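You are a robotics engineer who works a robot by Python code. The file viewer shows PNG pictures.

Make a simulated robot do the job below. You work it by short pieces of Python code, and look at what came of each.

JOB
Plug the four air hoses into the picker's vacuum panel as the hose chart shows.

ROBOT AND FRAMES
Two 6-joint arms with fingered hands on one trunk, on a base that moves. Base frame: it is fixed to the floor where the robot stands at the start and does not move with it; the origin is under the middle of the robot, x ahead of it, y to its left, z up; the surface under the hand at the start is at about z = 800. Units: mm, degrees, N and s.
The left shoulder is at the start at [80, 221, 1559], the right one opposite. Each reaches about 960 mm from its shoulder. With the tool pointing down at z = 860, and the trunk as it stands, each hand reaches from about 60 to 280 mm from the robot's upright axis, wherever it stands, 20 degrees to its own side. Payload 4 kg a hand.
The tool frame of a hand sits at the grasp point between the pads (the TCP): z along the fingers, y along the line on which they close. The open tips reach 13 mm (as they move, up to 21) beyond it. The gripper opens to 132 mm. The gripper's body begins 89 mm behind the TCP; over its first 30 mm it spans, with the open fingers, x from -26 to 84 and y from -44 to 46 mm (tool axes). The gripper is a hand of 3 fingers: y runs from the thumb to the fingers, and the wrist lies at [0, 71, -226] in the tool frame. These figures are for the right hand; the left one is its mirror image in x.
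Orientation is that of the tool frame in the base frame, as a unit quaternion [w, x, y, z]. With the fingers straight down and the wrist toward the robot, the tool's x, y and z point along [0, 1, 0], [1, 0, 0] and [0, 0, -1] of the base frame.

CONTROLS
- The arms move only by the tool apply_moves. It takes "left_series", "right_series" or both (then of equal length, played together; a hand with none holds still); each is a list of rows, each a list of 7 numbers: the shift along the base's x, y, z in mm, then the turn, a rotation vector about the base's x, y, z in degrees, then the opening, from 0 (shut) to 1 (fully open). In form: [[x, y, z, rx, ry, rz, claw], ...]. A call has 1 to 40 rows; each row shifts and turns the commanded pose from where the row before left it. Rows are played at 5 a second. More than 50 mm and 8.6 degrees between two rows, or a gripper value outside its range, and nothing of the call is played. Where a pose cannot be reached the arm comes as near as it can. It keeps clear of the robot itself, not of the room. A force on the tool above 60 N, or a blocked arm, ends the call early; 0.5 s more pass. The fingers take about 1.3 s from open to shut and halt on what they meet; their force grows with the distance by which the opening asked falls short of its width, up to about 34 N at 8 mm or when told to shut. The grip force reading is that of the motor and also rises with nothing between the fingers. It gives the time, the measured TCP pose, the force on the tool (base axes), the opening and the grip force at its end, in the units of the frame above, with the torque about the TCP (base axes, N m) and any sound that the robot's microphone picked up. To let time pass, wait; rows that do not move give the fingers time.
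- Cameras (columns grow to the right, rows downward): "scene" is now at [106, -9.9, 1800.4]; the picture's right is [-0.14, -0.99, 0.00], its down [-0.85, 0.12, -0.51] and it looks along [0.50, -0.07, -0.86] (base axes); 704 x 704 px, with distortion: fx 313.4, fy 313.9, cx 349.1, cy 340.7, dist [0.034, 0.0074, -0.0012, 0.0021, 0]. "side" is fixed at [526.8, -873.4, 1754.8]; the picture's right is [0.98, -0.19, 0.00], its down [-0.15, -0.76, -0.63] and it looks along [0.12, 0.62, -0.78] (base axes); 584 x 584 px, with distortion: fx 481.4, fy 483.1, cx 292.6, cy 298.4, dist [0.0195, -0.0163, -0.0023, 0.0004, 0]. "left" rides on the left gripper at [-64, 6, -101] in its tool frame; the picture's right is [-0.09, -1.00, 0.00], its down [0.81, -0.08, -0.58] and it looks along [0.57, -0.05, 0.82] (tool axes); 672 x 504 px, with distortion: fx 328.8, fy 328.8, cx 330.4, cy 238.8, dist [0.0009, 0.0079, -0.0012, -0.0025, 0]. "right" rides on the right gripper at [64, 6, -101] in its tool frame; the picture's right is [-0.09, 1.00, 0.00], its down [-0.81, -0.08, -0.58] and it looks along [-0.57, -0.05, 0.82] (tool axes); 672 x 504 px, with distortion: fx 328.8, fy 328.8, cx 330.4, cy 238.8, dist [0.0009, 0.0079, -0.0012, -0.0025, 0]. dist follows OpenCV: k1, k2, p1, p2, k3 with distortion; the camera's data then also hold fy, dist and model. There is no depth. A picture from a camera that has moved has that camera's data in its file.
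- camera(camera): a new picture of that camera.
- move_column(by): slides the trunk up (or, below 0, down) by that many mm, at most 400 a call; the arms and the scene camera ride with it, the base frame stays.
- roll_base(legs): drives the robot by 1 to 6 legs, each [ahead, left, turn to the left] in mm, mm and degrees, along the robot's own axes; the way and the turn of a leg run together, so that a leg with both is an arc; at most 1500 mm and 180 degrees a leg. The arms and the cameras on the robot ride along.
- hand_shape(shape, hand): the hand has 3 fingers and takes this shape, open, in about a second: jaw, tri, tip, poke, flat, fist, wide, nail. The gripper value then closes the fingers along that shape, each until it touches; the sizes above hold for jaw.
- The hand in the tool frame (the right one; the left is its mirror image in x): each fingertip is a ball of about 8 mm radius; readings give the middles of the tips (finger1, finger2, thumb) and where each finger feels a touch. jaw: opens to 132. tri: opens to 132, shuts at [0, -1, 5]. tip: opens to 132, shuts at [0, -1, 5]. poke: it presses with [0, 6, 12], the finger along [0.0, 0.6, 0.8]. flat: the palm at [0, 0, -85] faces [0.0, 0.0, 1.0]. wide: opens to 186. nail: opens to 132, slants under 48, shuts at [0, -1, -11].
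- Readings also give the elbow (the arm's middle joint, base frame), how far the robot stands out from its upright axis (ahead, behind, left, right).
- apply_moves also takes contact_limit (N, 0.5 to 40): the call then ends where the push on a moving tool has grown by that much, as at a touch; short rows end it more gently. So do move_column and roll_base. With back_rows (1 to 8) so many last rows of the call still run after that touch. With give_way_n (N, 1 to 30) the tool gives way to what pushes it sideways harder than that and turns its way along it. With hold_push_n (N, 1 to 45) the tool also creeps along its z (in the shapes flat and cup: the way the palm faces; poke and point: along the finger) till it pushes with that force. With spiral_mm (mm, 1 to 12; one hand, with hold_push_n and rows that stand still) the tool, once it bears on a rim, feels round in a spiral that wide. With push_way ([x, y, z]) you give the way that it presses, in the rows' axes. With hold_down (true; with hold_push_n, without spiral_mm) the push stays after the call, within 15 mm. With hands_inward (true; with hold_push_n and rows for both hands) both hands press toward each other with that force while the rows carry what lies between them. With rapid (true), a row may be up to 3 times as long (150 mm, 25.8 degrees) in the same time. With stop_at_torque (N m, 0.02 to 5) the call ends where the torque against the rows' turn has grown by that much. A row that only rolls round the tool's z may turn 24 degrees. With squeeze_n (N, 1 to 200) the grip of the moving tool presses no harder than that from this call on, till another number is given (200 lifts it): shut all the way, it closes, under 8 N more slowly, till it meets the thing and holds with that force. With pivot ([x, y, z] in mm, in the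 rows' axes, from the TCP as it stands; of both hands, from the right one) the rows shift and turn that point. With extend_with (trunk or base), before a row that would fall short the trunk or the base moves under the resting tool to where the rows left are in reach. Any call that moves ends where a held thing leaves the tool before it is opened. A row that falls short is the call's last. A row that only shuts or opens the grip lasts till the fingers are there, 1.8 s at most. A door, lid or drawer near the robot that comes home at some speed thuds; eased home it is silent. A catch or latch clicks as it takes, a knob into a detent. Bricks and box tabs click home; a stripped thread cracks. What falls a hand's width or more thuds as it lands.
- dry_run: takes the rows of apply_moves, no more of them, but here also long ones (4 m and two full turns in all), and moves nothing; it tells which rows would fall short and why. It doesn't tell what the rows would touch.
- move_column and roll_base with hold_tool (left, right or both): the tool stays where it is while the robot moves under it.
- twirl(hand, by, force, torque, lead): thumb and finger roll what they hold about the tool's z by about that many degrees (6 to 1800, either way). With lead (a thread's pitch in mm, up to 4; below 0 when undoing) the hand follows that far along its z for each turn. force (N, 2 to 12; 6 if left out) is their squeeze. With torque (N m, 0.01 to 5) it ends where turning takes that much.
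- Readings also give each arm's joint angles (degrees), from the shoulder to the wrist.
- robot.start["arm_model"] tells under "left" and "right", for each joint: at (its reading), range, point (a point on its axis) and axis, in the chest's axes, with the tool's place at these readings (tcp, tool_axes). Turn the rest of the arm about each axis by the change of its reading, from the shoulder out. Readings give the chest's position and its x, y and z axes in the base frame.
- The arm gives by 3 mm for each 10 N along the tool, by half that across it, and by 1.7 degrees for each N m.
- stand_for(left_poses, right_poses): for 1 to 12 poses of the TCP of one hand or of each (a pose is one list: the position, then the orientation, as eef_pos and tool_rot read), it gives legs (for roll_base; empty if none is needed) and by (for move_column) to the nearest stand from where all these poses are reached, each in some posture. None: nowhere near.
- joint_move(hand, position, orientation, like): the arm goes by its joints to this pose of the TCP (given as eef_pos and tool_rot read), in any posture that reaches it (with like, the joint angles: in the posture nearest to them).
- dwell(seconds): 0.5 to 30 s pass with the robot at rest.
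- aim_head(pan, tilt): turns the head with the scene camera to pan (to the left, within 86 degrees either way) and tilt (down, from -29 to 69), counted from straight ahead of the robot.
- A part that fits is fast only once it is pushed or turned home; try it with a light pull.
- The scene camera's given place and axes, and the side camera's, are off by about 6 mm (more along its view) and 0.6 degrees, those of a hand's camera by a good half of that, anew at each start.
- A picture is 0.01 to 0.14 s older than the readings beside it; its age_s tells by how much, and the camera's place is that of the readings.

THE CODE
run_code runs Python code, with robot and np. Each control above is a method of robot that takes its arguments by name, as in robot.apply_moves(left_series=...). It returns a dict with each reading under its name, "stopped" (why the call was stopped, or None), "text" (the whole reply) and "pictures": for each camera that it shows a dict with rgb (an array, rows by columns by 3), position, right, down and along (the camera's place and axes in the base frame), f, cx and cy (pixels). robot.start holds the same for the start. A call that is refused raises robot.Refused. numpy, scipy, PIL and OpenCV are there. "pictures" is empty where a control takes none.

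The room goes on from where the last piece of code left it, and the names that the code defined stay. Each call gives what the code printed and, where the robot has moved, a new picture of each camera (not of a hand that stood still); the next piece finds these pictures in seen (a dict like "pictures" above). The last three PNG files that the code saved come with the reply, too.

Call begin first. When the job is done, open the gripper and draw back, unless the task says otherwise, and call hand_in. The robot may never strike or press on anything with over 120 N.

Request:
begin()

```text
The code runs in /workdir/runs/start0.
t: 0.0
left_eef_pos: [600.6, 220.2, 941.5]
left_tool_rot: [0.001, 0.707, 0.707, 0.001]
left_contact_force: [-0.3, 0.8, 0.7]
left_torque: [0.0, -0.02, 0.02]
left_grip_width: 131.9
left_finger_force: 0.1
left_shape: jaw
left_fingertips: [[-12.2, 74.3, 5.1], [11.8, 74.5, 4.6], [0.2, -75.3, 3.1]]
left_joint angles: [0.0, 38.5, 0.0, 37.8, 0.0, -115.9, 0.0]
left_elbow: [342.9, 219.8, 1291.2]
right_eef_pos: [600.8, -221.0, 943.9]
right_tool_rot: [0.0, 0.708, 0.707, -0.001]
right_contact_force: [0.3, 0.0, -0.3]
right_torque: [0.06, 0.02, -0.02]
right_grip_width: 131.9
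right_finger_force: 0.0
right_shape: jaw
right_fingertips: [[11.9, 73.9, 4.3], [-12.0, 74.0, 5.9], [0.0, -74.6, 3.7]]
right_joint angles: [0.0, 38.7, 0.0, 37.3, 0.0, -115.9, 0.0]
right_elbow: [342.4, -220.1, 1288.4]
trunk travel left (down, up): [-811.0, 29.0]
robot x, y, heading: [-2.6, 0.6, -0.3]
stands out: [726.0, 290.0, 293.0, 293.0]
chest position: [5.1, 0.4, 1559.5]
chest axes: [[1.0, 0.0, -0.0036], [0.0, 1.0, 0.0], [0.0036, 0.0, 1.0]]
head pan, tilt: [-8.1, 59.4]
at 0 s; pictures: scene, right, left, side
```

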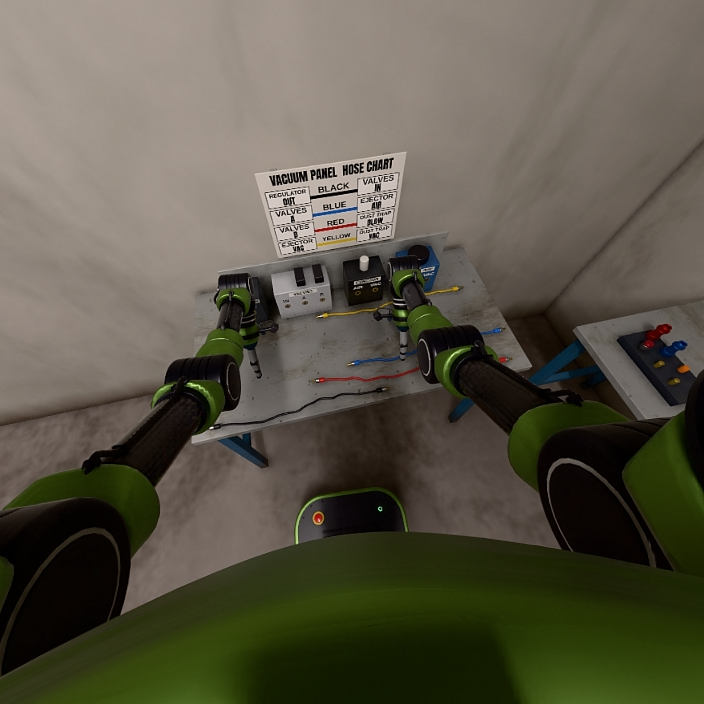

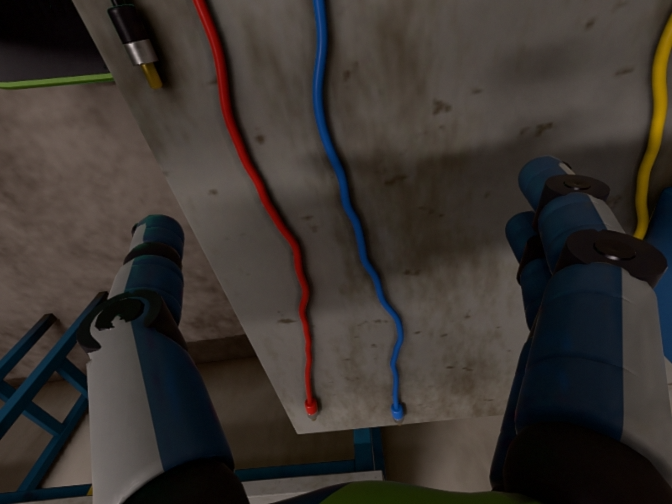

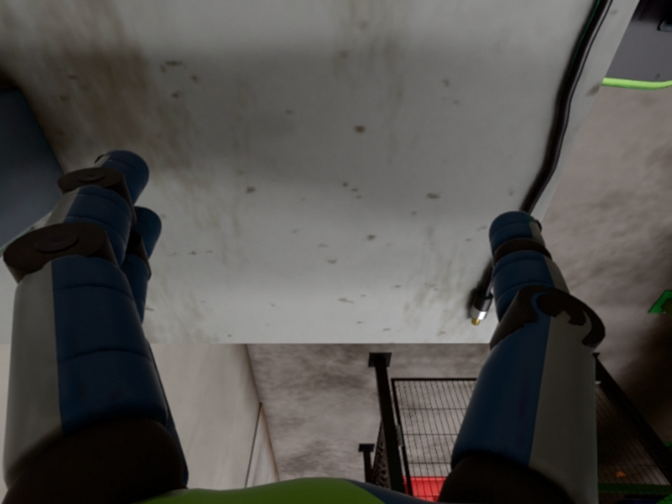

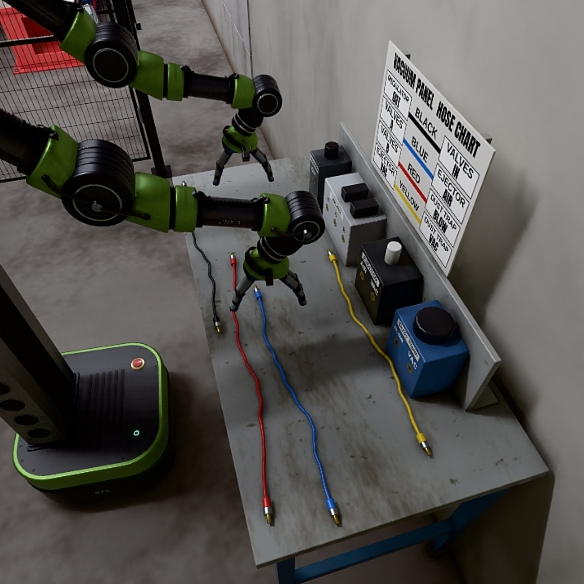

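```python
import numpy as np, cv2
from PIL import Image
print(robot.start.keys())
for k,v in robot.start['pictures'].items():
    print(k,{a:(b if a!='rgb' else b.shape) for a,b in v.items()})
print(robot.start['arm_model'])
def zoom(pic,x0,y0,x1,y1,s=4,name='z.png'):
    im=Image.fromarray(pic['rgb'] if isinstance(pic,dict) else pic).crop((x0,y0,x1,y1)).resize((int((x1-x0)*s),int((y1-y0)*s)),Image.LANCZOS)
    im.save(name)
P=robot.start['pictures']
zoom(P['scene'],230,140,470,340,5,'a.png')
zoom(P['side'],280,30,520,430,3,'b.png')
```

```text
dict_keys(['stopped', 'text', 't', 'left_eef_pos', 'left_tool_rot', 'left_contact_force', 'left_torque', 'left_grip_width', 'left_finger_force', 'left_shape', 'left_fingertips', 'left_joint angles', 'left_elbow', 'right_eef_pos', 'right_tool_rot', 'right_contact_force', 'right_torque', 'right_grip_width', 'right_finger_force', 'right_shape', 'right_fingertips', 'right_joint angles', 'right_elbow', 'trunk travel left (down, up)', 'robot x, y, heading', 'stands out', 'chest position', 'chest axes', 'head pan, tilt', 'pictures', 'arm_model'])
scene {'position': array([ 106. ,   -9.9, 1800.4]), 'right': array([-1.411e-01, -9.900e-01,  5.000e-04]), 'down': array([-0.8543,  0.1215, -0.5054]), 'along': array([ 0.5003, -0.0718, -0.8629]), 'f': 313.4, 'cx': 349.1, 'cy': 340.7, 'fy': 313.9, 'dist': array([ 0.034 ,  0.0074, -0.0012,  0.0021,  0.    ]), 'model': 'radial', 'age_s': 0.039, 'rgb': (704, 704, 3)}
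right {'position': array([ 607.2, -155.4, 1044.5]), 'right': array([ 0.9957, -0.0927, -0.0021]), 'down': array([-0.0747, -0.8148,  0.5749]), 'along': array([-0.055 , -0.5722, -0.8182]), 'f': 328.8, 'cx': 330.4, 'cy': 238.8, 'fy': 328.8, 'dist': array([ 0.0009,  0.0079, -0.0012, -0.0025,  0.    ]), 'model': 'radial', 'age_s': 0.039, 'rgb': (504, 672, 3)}
left {'position': array([ 605.7,  155.6, 1044.2]), 'right': array([-0.9957, -0.0925, -0.0027]), 'down': array([-0.0773,  0.8142,  0.5754]), 'along': array([-0.051 ,  0.5731, -0.8179]), 'f': 328.8, 'cx': 330.4, 'cy': 238.8, 'fy': 328.8, 'dist': array([ 0.0009,  0.0079, -0.0012, -0.0025,  0.    ]), 'model': 'radial', 'age_s': 0.03, 'rgb': (504, 672, 3)}
side {'position': array([ 526.8, -873.4, 1754.8]), 'right': array([ 0.9816, -0.191 ,  0.    ]), 'down': array([-0.1481, -0.7608, -0.6319]), 'along': array([ 0.1207,  0.6202, -0.7751]), 'f': 481.4, 'cx': 292.6, 'cy': 298.4, 'fy': 483.1, 'dist': array([ 0.0195, -0.0163, -0.0023,  0.0004,  0.    ]), 'model': 'radial', 'age_s': 0.033, 'rgb': (584, 584, 3)}
{'left': {'at': [-0.02, 38.48, 0.0, 37.78, -0.03, -115.94, 0.01], 'range': [[-107.0, 107.0], [-66.0, 124.0], [0.0, 0.0], [2.0, 147.0], [-164.0, 164.0], [-115.0, 115.0], [-172.0, 172.0]], 'point': [[74.0, 220.8, 104.0], [74.4, 220.8, 0.4], [144.7, 220.8, -87.4], [338.4, 220.7, -268.6], [436.0, 220.7, -331.1], [662.1, 220.6, -385.5], [617.6, 220.6, -439.5]], 'axis': [[-0.0036, 0.0, 1.0], [-0.0004, -1.0, 0.0], [0.0, 0.0, 0.0], [-0.0004, -1.0, 0.0], [-0.9722, 0.0004, 0.2341], [-0.0005, -1.0, -0.0005], [0.6357, -0.0007, 0.7719]], 'slides': [False, False, False, False, False, False, False], 'tcp': [593.4, 220.8, -611.8], 'tool_axes': [[0.0004, 1.0, 0.0005], [1.0, -0.0004, 0.0092], [0.0092, 0.0005, -1.0]]}, 'right': {'at': [-0.01, 38.74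, 0.0, 37.33, 0.0, -115.94, 0.01], 'range': [[-107.0, 107.0], [-66.0, 124.0], [0.0, 0.0], [2.0, 147.0], [-164.0, 164.0], [-115.0, 115.0], [-172.0, 172.0]], 'point': [[74.0, -220.8, 104.0], [74.4, -220.8, 0.4], [145.1, -220.8, -87.1], [339.6, -220.8, -267.4], [436.9, -220.8, -330.2], [662.9, -220.7, -385.4], [618.2, -220.7, -439.3]], 'axis': [[0.0036, 0.0, -1.0], [0.0001, -1.0, 0.0], [0.0, 0.0, 0.0], [0.0001, -1.0, 0.0], [0.9714, 0.0001, -0.2373], [0.0001, -1.0, -0.0001], [-0.6383, 0.0, -0.7698]], 'slides': [False, False, False, False, False, False, False], 'tcp': [593.5, -220.7, -611.4], 'tool_axes': [[0.0, 1.0, 0.0], [1.0, 0.0, 0.0058], [0.0058, 0.0, -1.0]]}}
at 0 s; pictures: a.png, b.png
```

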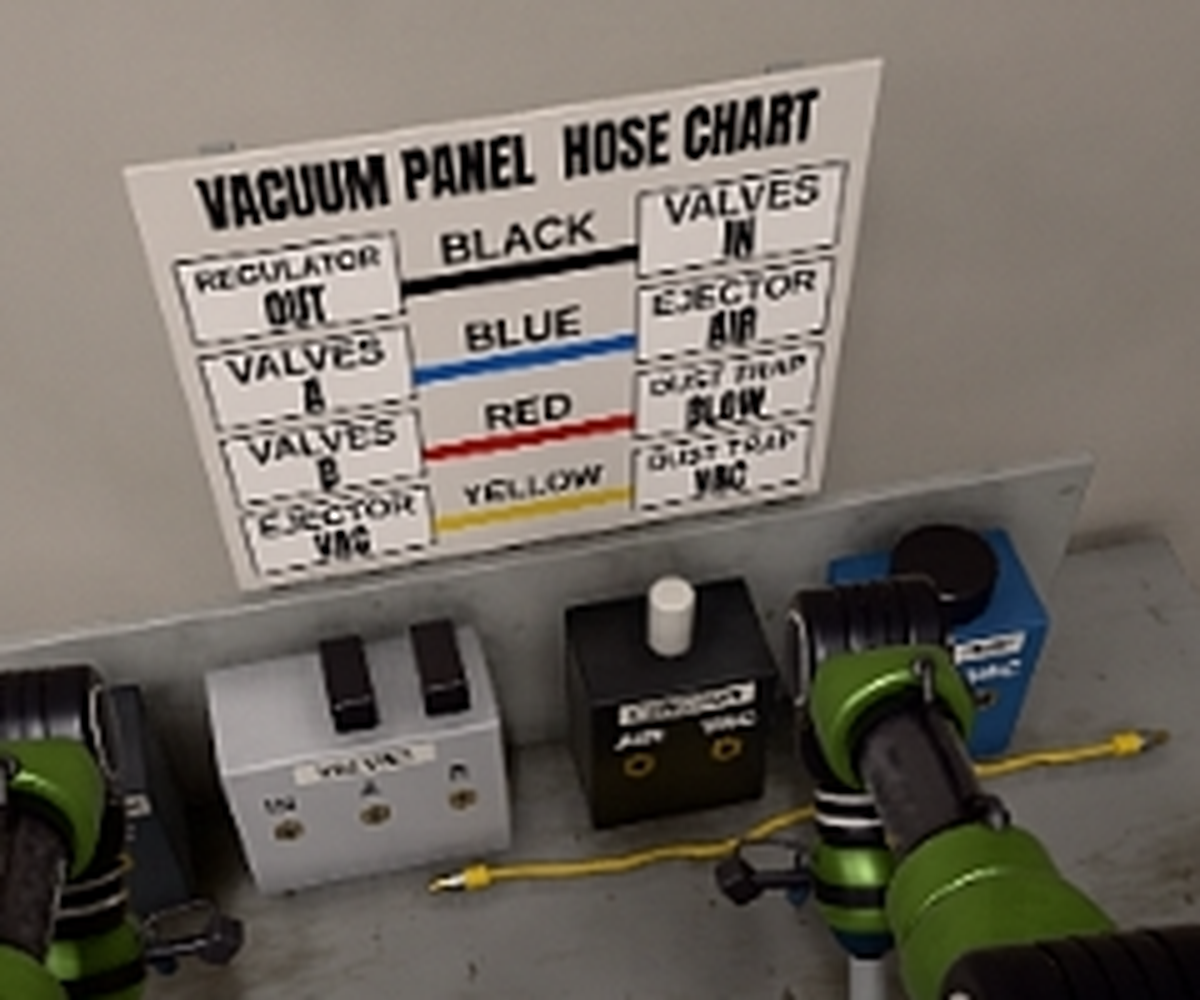

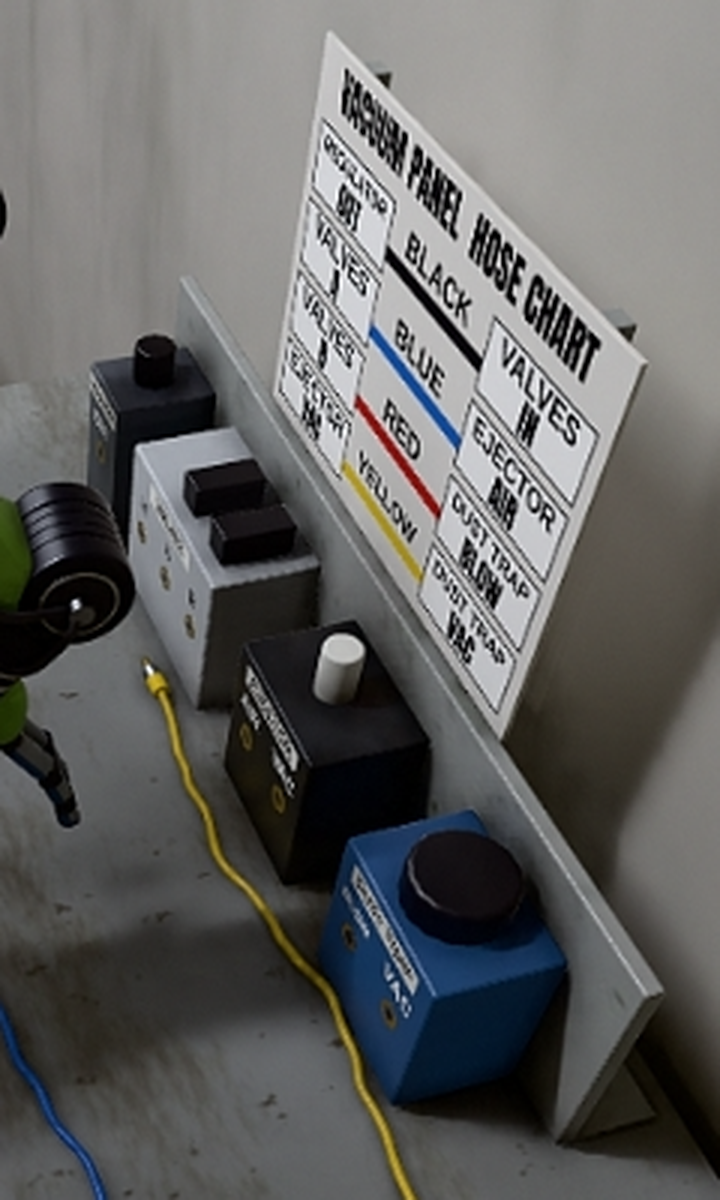

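```python
from scipy.spatial.transform import Rotation as Rot
np.set_printoptions(precision=2,suppress=True,linewidth=160)
def Kof(p): return np.array([[p['f'],0,p['cx']],[0,p.get('fy',p['f']),p['cy']],[0,0,1.]])
def Rof(p): return np.stack([p['right'],p['down'],p['along']],1)
def ray(p,u,v):
    x=cv2.undistortPoints(np.array([[[u,v]]],float),Kof(p),np.array(p['dist'],float))[0,0]
    d=Rof(p)@np.array([x[0],x[1],1.]); return np.array(p['position'],float),d/np.linalg.norm(d)
def proj(p,X):
    X=np.atleast_2d(np.array(X,float)); Xc=(X-p['position'])@Rof(p)
    return cv2.projectPoints(Xc,np.zeros(3),np.zeros(3),Kof(p),np.array(p['dist'],float))[0][:,0].squeeze()
def onz(p,u,v,z):
    o,d=ray(p,u,v); return o+d*(z-o[2])/d[2]
def tri(obs):
    A=np.zeros((3,3));b=np.zeros(3);R=[]
    for p,u,v in obs:
        o,d=ray(p,u,v);M=np.eye(3)-np.outer(d,d);A+=M;b+=M@o;R.append((M,o))
    X=np.linalg.solve(A,b); return X,np.array([np.linalg.norm(M@(X-o)) for M,o in R])
sc,sd=P['scene'],P['side']
A=lambda x,y:(sc,230+x/5-.5,140+y/5-.5)
B=lambda x,y:(sd,280+x/3-.5,30+y/3-.5)
for n,a,b in [('vIN',(288,830),(142,533)),('vA',(375,813),(165,577)),('vB',(463,797),(190,627)),('eAIR',(638,764),(246,738)),('eVAC',(726,748),(279,799)),('dVAC',(985,700),(390,1013)),('ytip',(432,888),(145,660))]:
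    print(n,*tri([A(*a),B(*b)]))
for n,a,b in [('yR',(461,288),(431,456)),('blueL',(347,365),(254,286)),('blueR',(506,329),(339,526)),('redL',(309,381),(232,252)),('redR',(512,359),(270,526)),('blackR',(389,389),(219,334)),('blackL',(209,428),(183,180))]:
    print(n,*tri([(sc,*a),(sd,*b)]))
zoom(sc,180,230,540,460,3.5,'a.png')
zoom(sd,150,140,560,580,2.5,'b.png')
```

```text
vIN [813.56 115.55 888.3 ] [1.66 1.66]
vA [819.01  52.27 889.93] [1.81 1.81]
vB [824.93 -12.43 889.3 ] [1.69 1.69]
eAIR [ 836.95 -143.86  889.02] [1.36 1.36]
eVAC [ 843.36 -210.74  889.4 ] [2.28 2.28]
dVAC [ 860.03 -411.39  892.16] [3.58 3.58]
ytip [796.04  19.5  822.65] [2.87 2.87]
yR [ 862.57 -570.85  812.73] [4.24 4.24]
blueL [580.92 -69.49 821.28] [2.57 2.57]
blueR [ 647.52 -664.38  821.79] [6.21 6.21]
redL [540.35  65.44 818.17] [1.7 1.7]
redR [ 526.91 -639.04  818.4 ] [4.57 4.57]
blackR [ 477.61 -196.24  814.07] [3.53 3.53]
blackL [425.19 379.16 835.76] [4.95 4.95]
at 0 s; pictures: a.png, b.png
```

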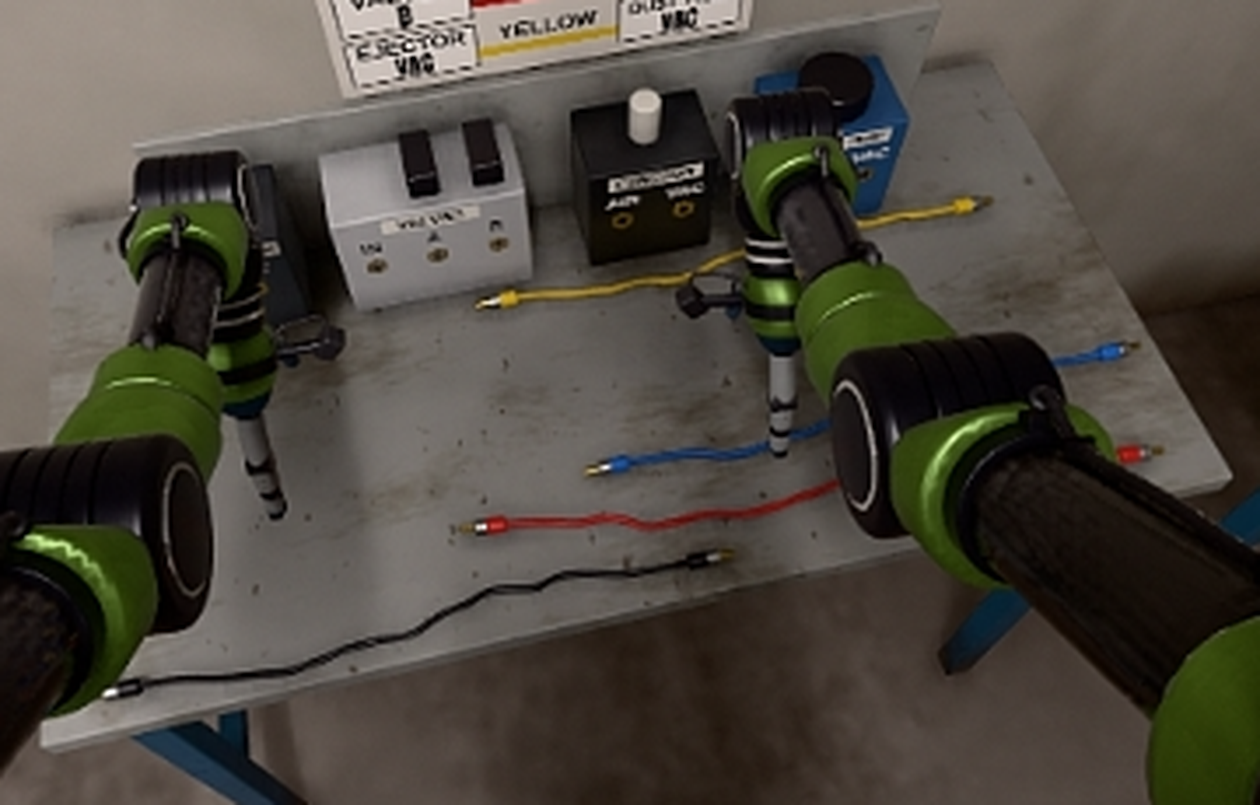

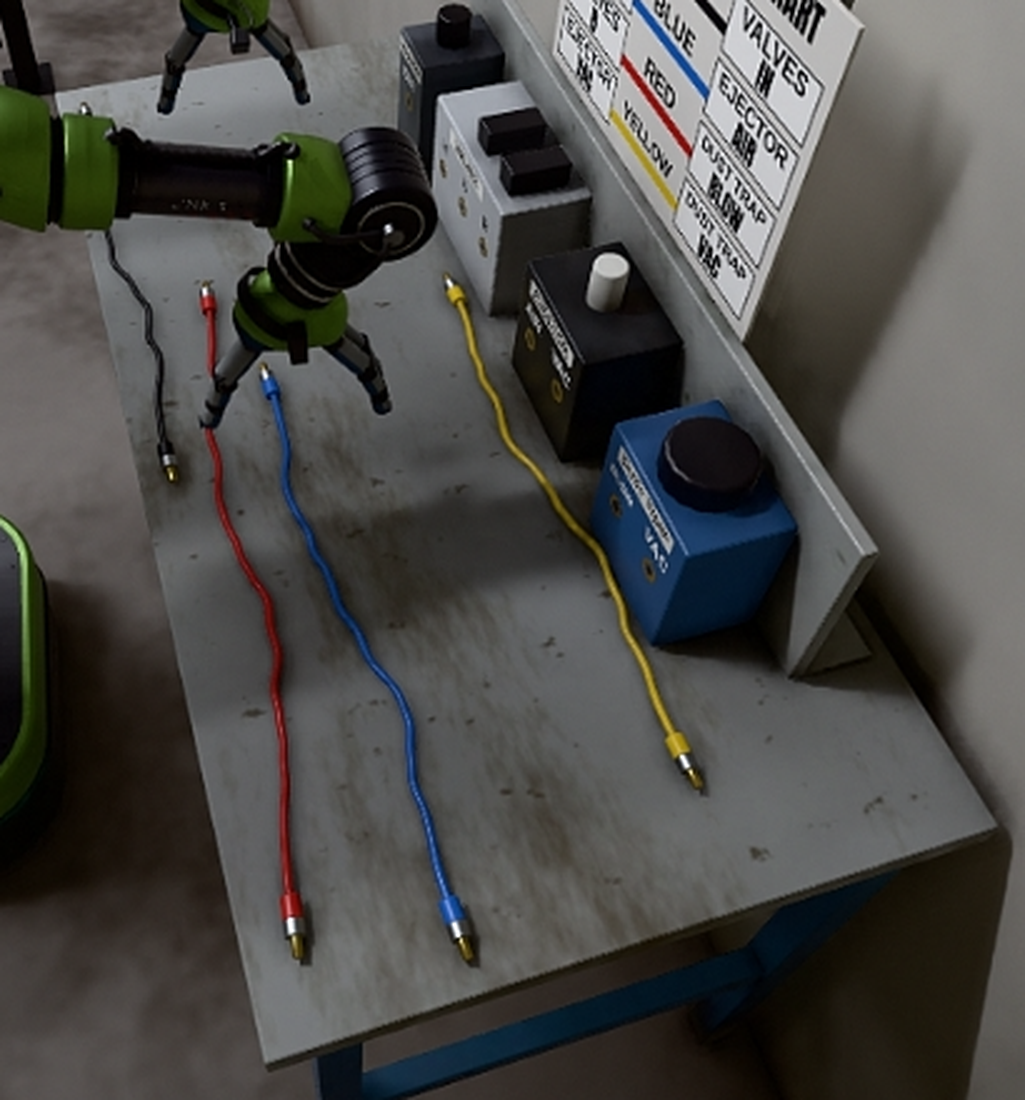

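```python
from scipy.optimize import least_squares
AM=robot.start['arm_model']
IDX=[0,1,3,4,5,6]
def fk(h,q):
    m=AM[h]; R=np.eye(3); t=np.zeros(3); pts=[]
    for i in IDX:
        a=np.array(m['axis'][i]);a=a/np.linalg.norm(a);p=np.array(m['point'][i])
        pts.append(R@p+t)
        Ri=Rot.from_rotvec(a*np.radians(q[i]-m['at'][i])).as_matrix()
        t=R@(p-Ri@p)+t; R=R@Ri
    return R@np.array(m['tcp'])+t, R@np.array(m['tool_axes']).T, pts
def toolR(yaw,pitch=0,roll=0):
    # yaw: direction of tool x in base (deg); z down
    R=np.array([[1,0,0],[0,-1,0],[0,0,-1.]])
    return Rot.from_euler('z',yaw,degrees=True).as_matrix()@R@Rot.from_euler('yx',[pitch,roll],degrees=True).as_matrix()
def ik(h,pos,R,chest,head=0,seeds=None):
    Rc=Rot.from_euler('z',head,degrees=True).as_matrix()
    p=Rc.T@(np.array(pos)-chest);Rt=Rc.T@R
    rg=np.array(AM[h]['range'])[IDX]
    def f(x):
        q=np.zeros(7);q[IDX]=x;a,b,_=fk(h,q)
        return np.r_[a-p,Rot.from_matrix(b@Rt.T).as_rotvec()*300]
    out=[]
    for s in seeds or [[0,40,60,0,-80,0],[0,40,60,40,-80,90],[0,40,60,-40,-80,-90],[0,40,60,0,-60,160],[0,40,60,0,-60,-160]]:
        r=least_squares(f,np.clip(s,rg[:,0]+1,rg[:,1]-1),bounds=(rg[:,0],rg[:,1]))
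        if r.cost<1 and not any(np.abs(r.x-o).max()<2 for o in out): out.append(r.x)
    return out
print(toolR(90))
for ch in ([5,0,1430],[200,-150,1400],[200,-150,1300]):
    ch=np.array(ch,float);print('chest',ch)
    for n,h,p,y in [('ins dVAC','right',[830,-414,885],185),('ins eVAC','right',[813,-214,885],185),('ins B','right',[795,-14,885],185),('ins A L','left',[790,50,885],5),('ins eVAC L','left',[813,-214,885],5),
       ('yR','right',[855,-535,812],100),('yR L','left',[855,-535,812],280),('yL L','left',[796,-15,812],95),('yL R','right',[796,-15,812],275),('bR','right',[645,-630,812],95),('rR','right',[525,-605,812],90),('rL','left',[540,30,812],90),('rL R','right',[540,30,812],270)]:
        print(n,[o.round(0) for o in ik(h,p,toolR(y),ch)])
```

```text
[[ 0.  1.  0.]
 [ 1. -0.  0.]
 [ 0.  0. -1.]]
chest [   5.    0. 1430.]
ins dVAC []
ins eVAC []
ins B []
ins A L []
ins eVAC L []
yR []
yR L []
yL L []
yL R []
bR []
rR []
rL []
rL R [array([ -33.,   13.,   77.,  -24.,  -58., -140.])]
chest [ 200. -150. 1400.]
ins dVAC [array([ -3.,  27.,  73., -40., -97., -98.]), array([ -3.,  27.,  73., 140.,  97.,  82.])]
ins eVAC [array([ -23.,   33.,   64.,  -40., -107.,  -81.]), array([-23.,  33.,  64., 140., 107.,  99.])]
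ins B []
ins A L [array([ -10.,   24.,   78.,  -41., -109.,  -87.]), array([-10.,  24.,  79., 139., 109.,  93.])]
ins eVAC L [array([ -33.,   51.,   30.,  -32., -107.,  -54.]), array([-33.,  51.,  30., 148., 107., 126.])]
yR []
yR L []
yL L []
yL R [array([ -38.,   32.,   53.,  -26.,  -53., -137.])]
bR []
rR []
rL []
rL R [array([ -64.,   10.,   87.,  -36.,  -79., -114.])]
chest [ 200. -150. 1300.]
ins dVAC [array([  -3.,   31.,   85.,  -42., -108., -109.]), array([ -3.,  31.,  85., 138., 108.,  72.])]
ins eVAC []
ins B []
ins A L []
ins eVAC L []
yR []
yR L []
yL L []
yL R [array([ -38.,   31.,   71.,  -22.,  -69., -145.])]
bR []
rR []
rL []
rL R [array([ -64.,   12.,  101.,  -35.,  -92., -124.])]
at 0 s; pictures: none, as the robot has not moved
```

```python
S=dict(robot.start); PIC=dict(robot.start['pictures'])
def upd(r):
    S.update({k:v for k,v in r.items() if k!='pictures'}); PIC.update(r.get('pictures') or {}); return r
def q2R(q): return Rot.from_quat([q[1],q[2],q[3],q[0]]).as_matrix()
def R2q(R):
    q=Rot.from_matrix(R).as_quat(); return [q[3],q[0],q[1],q[2]]
def pose(h): return np.array(S[h+'_eef_pos'],float),q2R(S[h+'_tool_rot'])
G={'left':1.0,'right':1.0}
def st(h):
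    p,R=pose(h)
    print(h,'pos',p,'yaw %.1f'%np.degrees(np.arctan2(R[1,0],R[0,0])),'z',R[:,2].round(3),'F',S[h+'_contact_force'],'T',S[h+'_torque'],'w',S[h+'_grip_width'],'ff',S[h+'_finger_force'],'q',S[h+'_joint angles'],'stop',S['stopped'])
def rows_to(h,p=None,R=None,g=None,step=35,astep=7,n=None):
    p0,R0=pose(h)
    d=np.zeros(3) if p is None else np.array(p,float)-p0
    rv=np.zeros(3) if R is None else Rot.from_matrix(R@R0.T).as_rotvec(degrees=True)
    if g is not None: G[h]=g
    n=n or max(1,int(np.ceil(max(np.linalg.norm(d)/step,np.linalg.norm(rv)/astep))))
    return [list(map(float,np.r_[d/n,rv/n,G[h]])) for _ in range(n)]
def mv(h,rows,**kw): return upd(robot.apply_moves(**{h+'_series':rows},**kw))
def go(h,p=None,R=None,g=None,step=35,astep=7,quiet=False,**kw):
    r=mv(h,rows_to(h,p,R,g,step,astep),**kw)
    if not quiet: st(h)
    return r
def grip(h,g,n=1,**kw):
    G[h]=g; r=mv(h,[[0,0,0,0,0,0,g]]*n,**kw); return r
def cam(c):
    r=upd(robot.camera(camera=c)); return r['pictures'][c]
for shp in ['tip','tri','nail','jaw']:
    r=upd(robot.hand_shape(shape=shp,hand='right'))
    print(shp,'open',S['right_fingertips'])
    r=grip('right',0.13,3)
    print(shp,S['right_grip_width'],S['right_fingertips'])
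    Image.fromarray(PIC['right']['rgb']).save(f'shape_{shp}.png')
print(r['text'])
ims=[np.array(Image.open(f'shape_{s}.png')) for s in ['tip','tri','nail','jaw']]
Image.fromarray(np.vstack([np.hstack(ims[:2]),np.hstack(ims[2:])])).save('a.png')
```

```text
tip open [[11.9, 73.9, 4.3], [-12.0, 74.0, 5.9], [0.0, -74.6, 3.7]]
tip 16.5 [[11.8, 15.9, 4.6], [-12.3, 16.8, 5.3], [0.3, -16.9, 3.8]]
tri open [[11.9, 73.2, 5.6], [-11.8, 72.8, 6.3], [-0.4, -73.0, 4.9]]
tri 17.2 [[11.8, 16.9, 5.2], [-12.2, 17.0, 4.9], [-0.2, -16.8, 4.4]]
nail open [[13.3, 71.7, 6.2], [-12.0, 71.5, 5.6], [-0.6, -74.7, 4.4]]
nail 17.1 [[11.9, 16.1, -11.1], [-11.3, 16.2, -11.1], [0.2, -17.7, -12.3]]
jaw open [[12.5, 72.2, 5.9], [-11.3, 72.1, 5.4], [-0.3, -72.6, 5.2]]
jaw 16.1 [[12.0, 16.0, 4.2], [-11.5, 15.8, 4.8], [0.5, -18.3, 4.1]]
t: 15.0
left_eef_pos: [600.5, 220.5, 941.1]
left_tool_rot: [0.0, 0.707, 0.707, 0.0]
left_contact_force: [0.0, 0.1, 0.4]
left_mean force: [0.03, -0.03, -0.12]
left_torque: [0.0, -0.03, 0.03]
left_grip_width: 131.9
left_finger_force: 0.0
left_shape: jaw
left_fingertips: [[-12.2, 74.3, 5.1], [11.8, 74.5, 4.6], [0.2, -75.3, 3.1]]
left_joint angles: [0.0, 38.6, 0.0, 37.5, 0.0, -115.8, 0.0]
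left_elbow: [343.6, 221.3, 1290.3]
right_eef_pos: [600.8, -220.7, 943.5]
right_tool_rot: [0.0, 0.708, 0.707, -0.001]
right_contact_force: [0.1, 0.5, 0.2]
right_mean force: [0.04, 0.12, 0.08]
right_torque: [-0.01, -0.01, -0.01]
right_grip_width: 16.1
right_finger_force: 0.1
right_shape: jaw
right_fingertips: [[12.0, 16.0, 4.2], [-11.5, 15.8, 4.8], [0.5, -18.3, 4.1]]
right_joint angles: [0.0, 38.9, 0.0, 37.0, 0.0, -115.8, 0.0]
right_elbow: [344.4, -222.2, 1291.0]
right joints allow a turn about the tool's z of: [170.0, -170.0]
trunk travel left (down, up): [-811.0, 29.0]
robot x, y, heading: [-2.6, 0.6, -0.3]
stands out: [726.0, 290.0, 293.0, 293.0]
chest position: [5.1, 0.4, 1559.5]
chest axes: [[1.0, 0.0, -0.0036], [0.0, 1.0, 0.0], [0.0036, 0.0, 1.0]]
head pan, tilt: [-8.1, 59.4]
at 15 s; pictures: scene, right, side, shape_nail.png, shape_jaw.png, a.png
```

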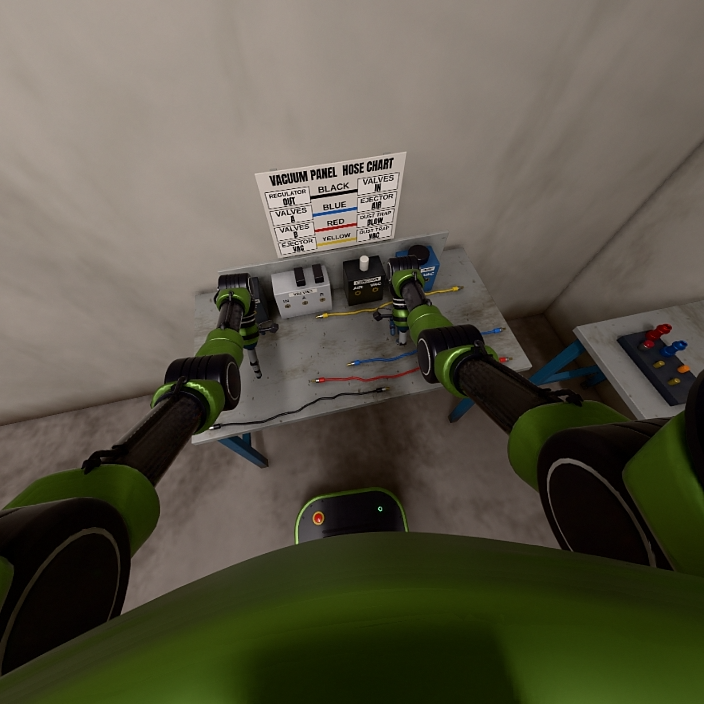

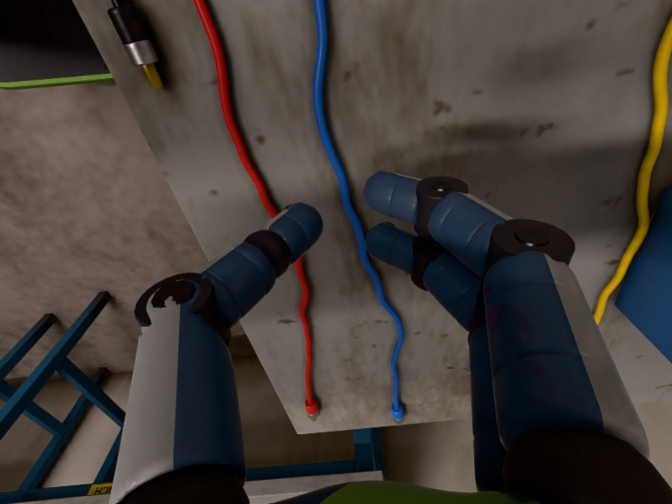

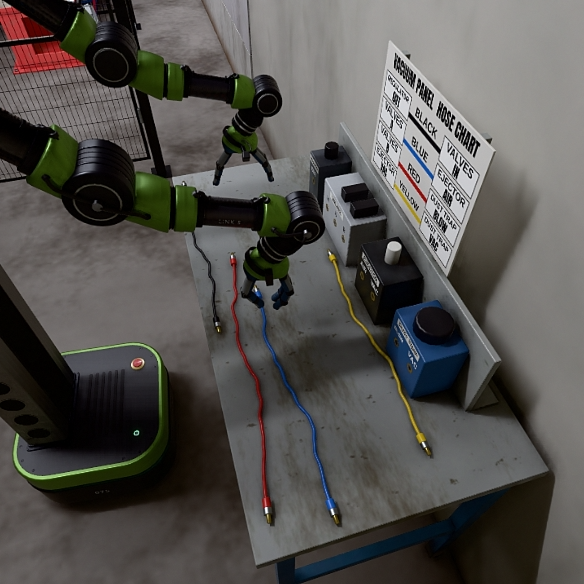

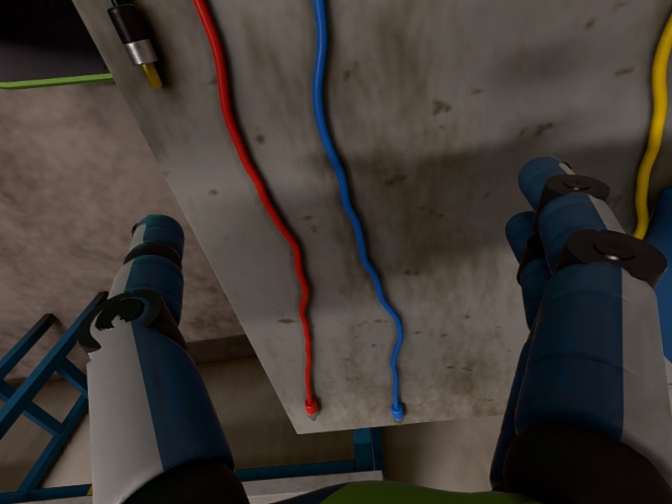

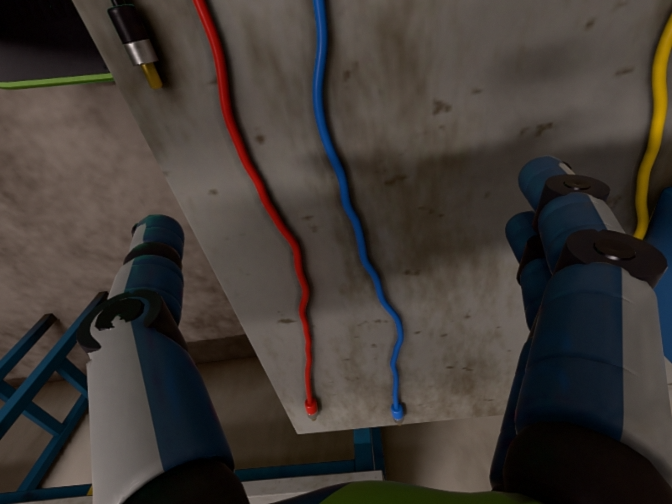

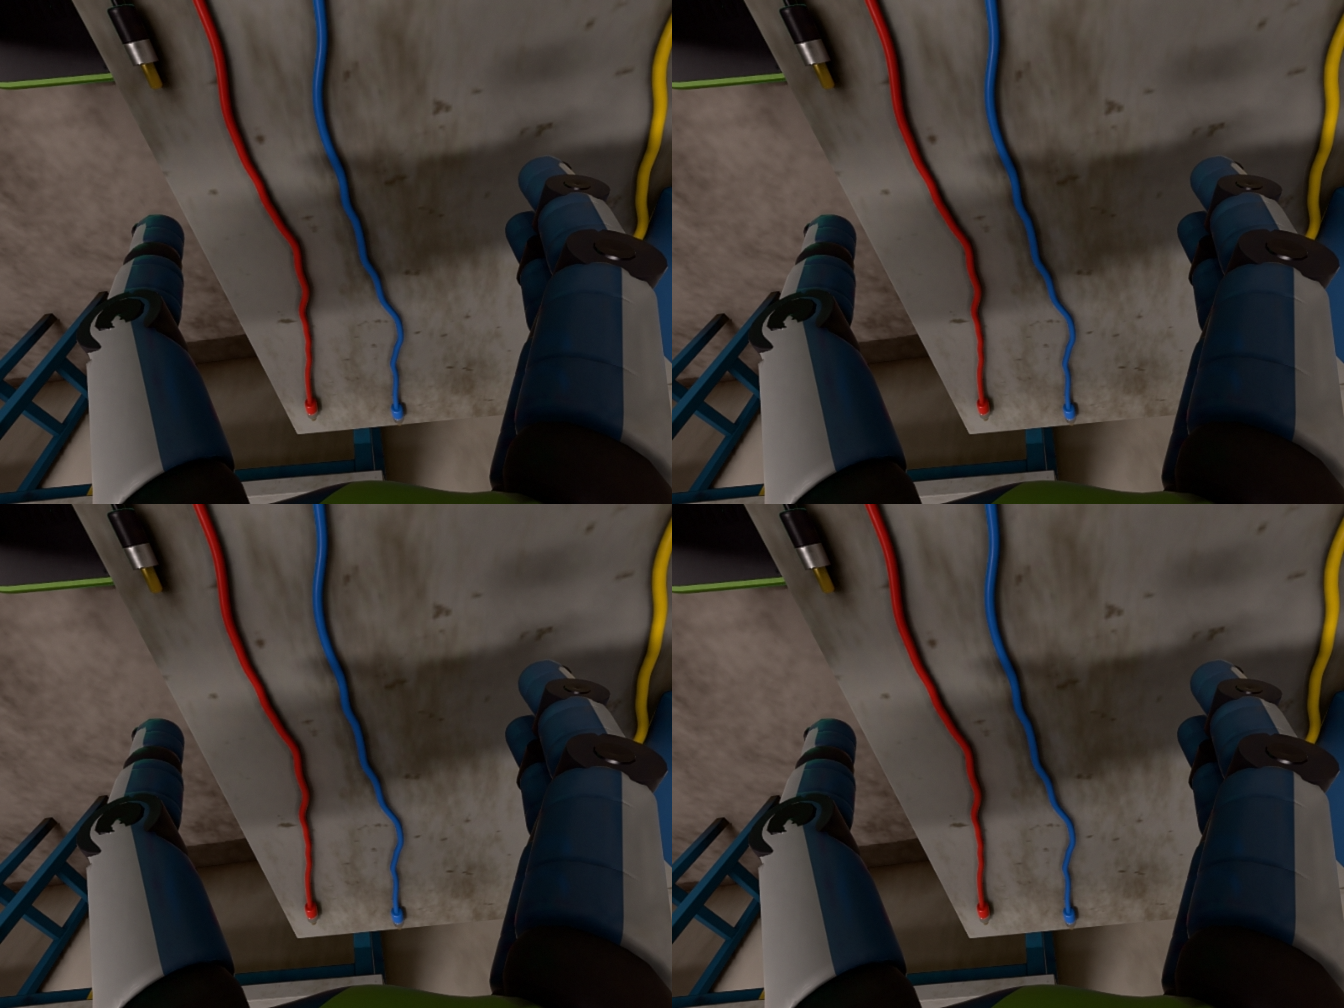

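```python
def chest(): return np.array(S['chest position'],float)
def head(): return S['robot x, y, heading'][2]
def IK(h,p,R,ch=None): return [o.round(0) for o in ik(h,p,R,chest() if ch is None else np.array(ch,float),head())]
print(IK('right',[600,-150,1000],toolR(185,0)),IK('left',[600,150,1000],toolR(5,0)))
print(toolR(185,20),toolR(5,20))
def go2(pl,Rl,pr,Rr,step=35,astep=7,**kw):
    n=max(len(rows_to('left',pl,Rl,None,step,astep)),len(rows_to('right',pr,Rr,None,step,astep)))
    r=upd(robot.apply_moves(left_series=rows_to('left',pl,Rl,n=n),right_series=rows_to('right',pr,Rr,n=n),**kw)); st('left');st('right'); return r
G['right']=1.0
print(robot.dry_run(left_series=rows_to('left',[600,170,1000],toolR(5),n=13),right_series=rows_to('right',[600,-220,1000],toolR(185),n=14)[:13])['text'])
```

```text
[array([ -16.,   24.,   70.,  -40., -100.,  -85.]), array([-16.,  24.,  70., 140., 100.,  95.])] [array([ -15.,   26.,   68.,  -39., -106.,  -77.]), array([-15.,  26.,  68., 141., 106., 103.])]
[[-0.94 -0.09 -0.34]
 [-0.08  1.   -0.03]
 [ 0.34  0.   -0.94]] [[ 0.94  0.09  0.34]
 [ 0.08 -1.    0.03]
 [ 0.34  0.   -0.94]]
left hand would fall short: row 1, 2, 4, 6 (row 1: joint 5 at its end (1 is at the shoulder); short by 4.0 mm and 3.0 degrees; another posture of the arm reaches the last pose; with extend_with the robot looks for a place from which the rows are in reach)
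right hand would fall short: row 1, 3, 5 (row 1: joint 5 at its end (1 is at the shoulder); short by 3.0 mm and 3.0 degrees; another posture of the arm reaches the last pose; with extend_with the robot looks for a place from which the rows are in reach)
left fingertips at the last pose, as now bent (base frame): [[593.0, 95.0, 997.0], [617.0, 97.0, 997.0], [592.0, 245.0, 998.0]]
right fingertips at the last pose, as now bent (base frame): [[586.0, -204.0, 991.0], [609.0, -205.0, 991.0], [596.0, -239.0, 992.0]]
at 15 s; pictures: scene, side
```

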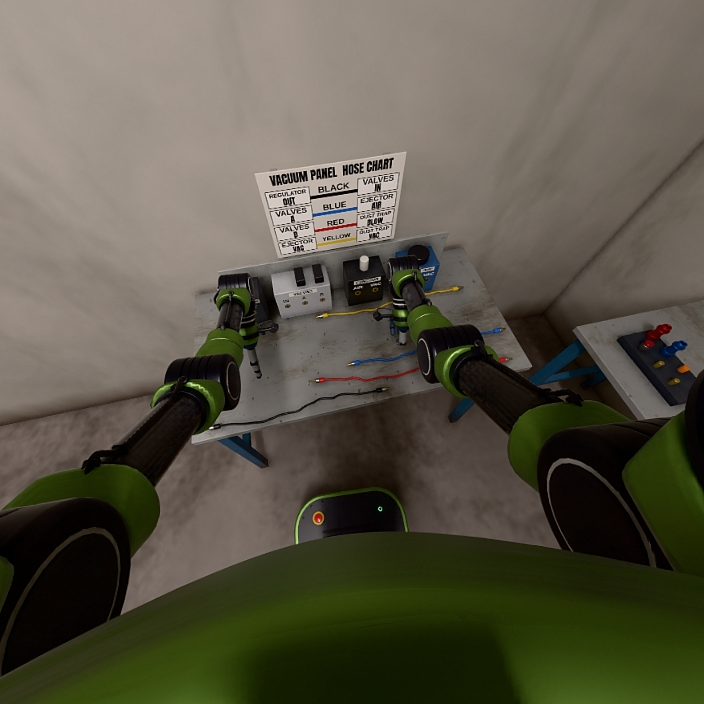

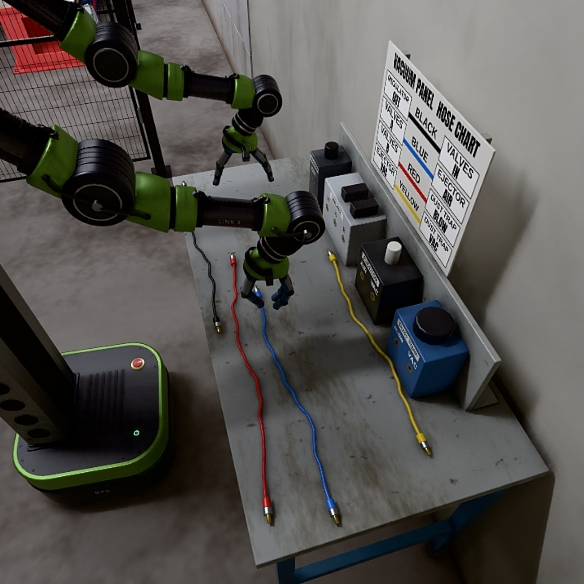

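```python
go2([620,200,950],toolR(5,20),[620,-200,950],toolR(185,-20))
```

```text
left pos [618.3 199.7 951. ] yaw 5.1 z [ 0.34  0.03 -0.94] F [0.5, -0.2, 0.0] T [-0.02, 0.01, -0.02] w 131.9 ff 0.1 q [-11.9, 14.8, 0.0, 74.7, -43.9, -85.8, -63.7] stop None
right pos [ 617.9 -198.5  951.6] yaw -174.8 z [ 0.34  0.03 -0.94] F [0.2, 0.0, -0.1] T [0.04, -0.02, 0.01] w 131.7 ff 0.1 q [-10.7, 12.4, 0.0, 78.0, -42.7, -78.8, -73.0] stop None
at 19 s; pictures: scene, right, left, side
```

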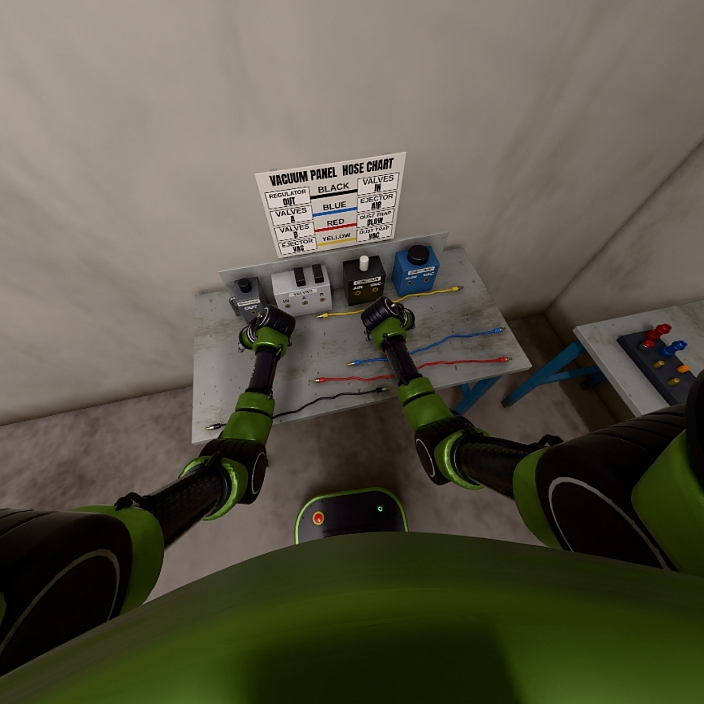

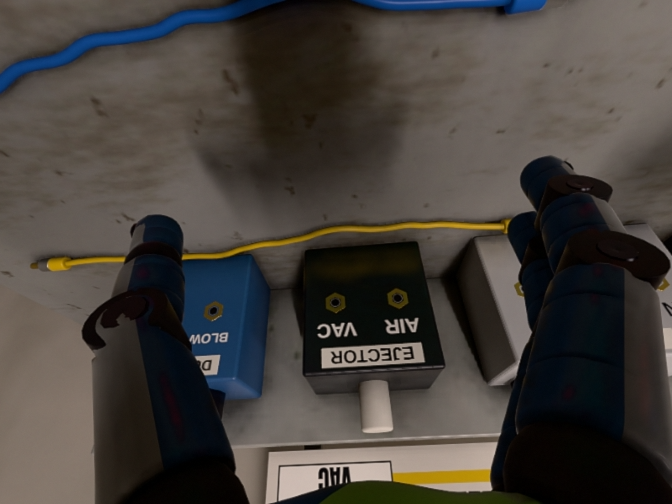

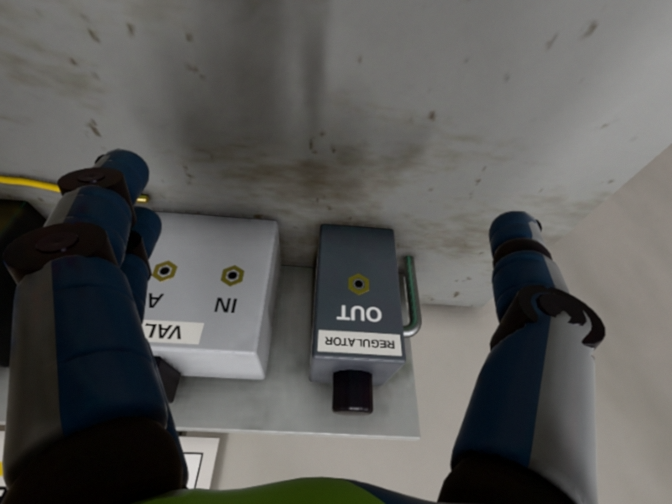

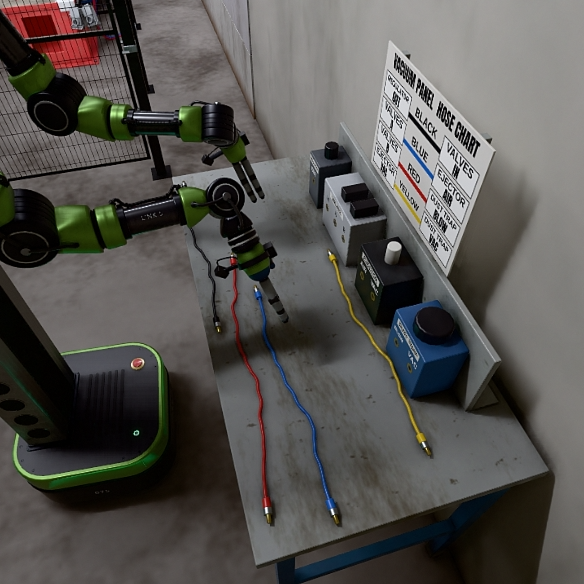

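```python
VIEWS=[]
def keep(h,p=None):
    p=p or cam(h); pos,R=pose(h); d=dict(p); d.update(h=h,pos=pos,R=R); VIEWS.append(d); return d
keep('left',seen['left']);keep('right',seen['right'])
sc=seen['scene'];sd=seen['side']
for n,u,v,z in [('legL',265,466,0),('legR',452,420,0),('cornerFL',192,443,803),('cornerFR',532,367,803),('other leg',505,405,0),('othertable',573,328,800)]: print(n,onz(sc,u,v,z))
print(tri([(sc,532,367),(sd,256,565)]))
zoom(sc,170,330,560,560,3,'a.png')
zoom(seen['right'],290,230,450,440,5,'b.png')
print(S['stands out'],S['left_elbow'],S['right_elbow'])
```

```text
legL [442.61 398.21   0.  ]
legR [ 542.32 -671.82    0.  ]
cornerFL [391.45 436.85 803.  ]
cornerFR [ 489.49 -705.44  803.  ]
other leg [  586.96 -1004.95     0.  ]
othertable [ 621.97 -921.97  800.  ]
(array([ 491.32, -695.86,  813.25]), array([6.26, 6.26]))
[648.0, 290.0, 306.0, 305.0] [211.8, 194.4, 1207.0] [191.6, -201.0, 1202.5]
at 19 s; pictures: a.png, b.png
```

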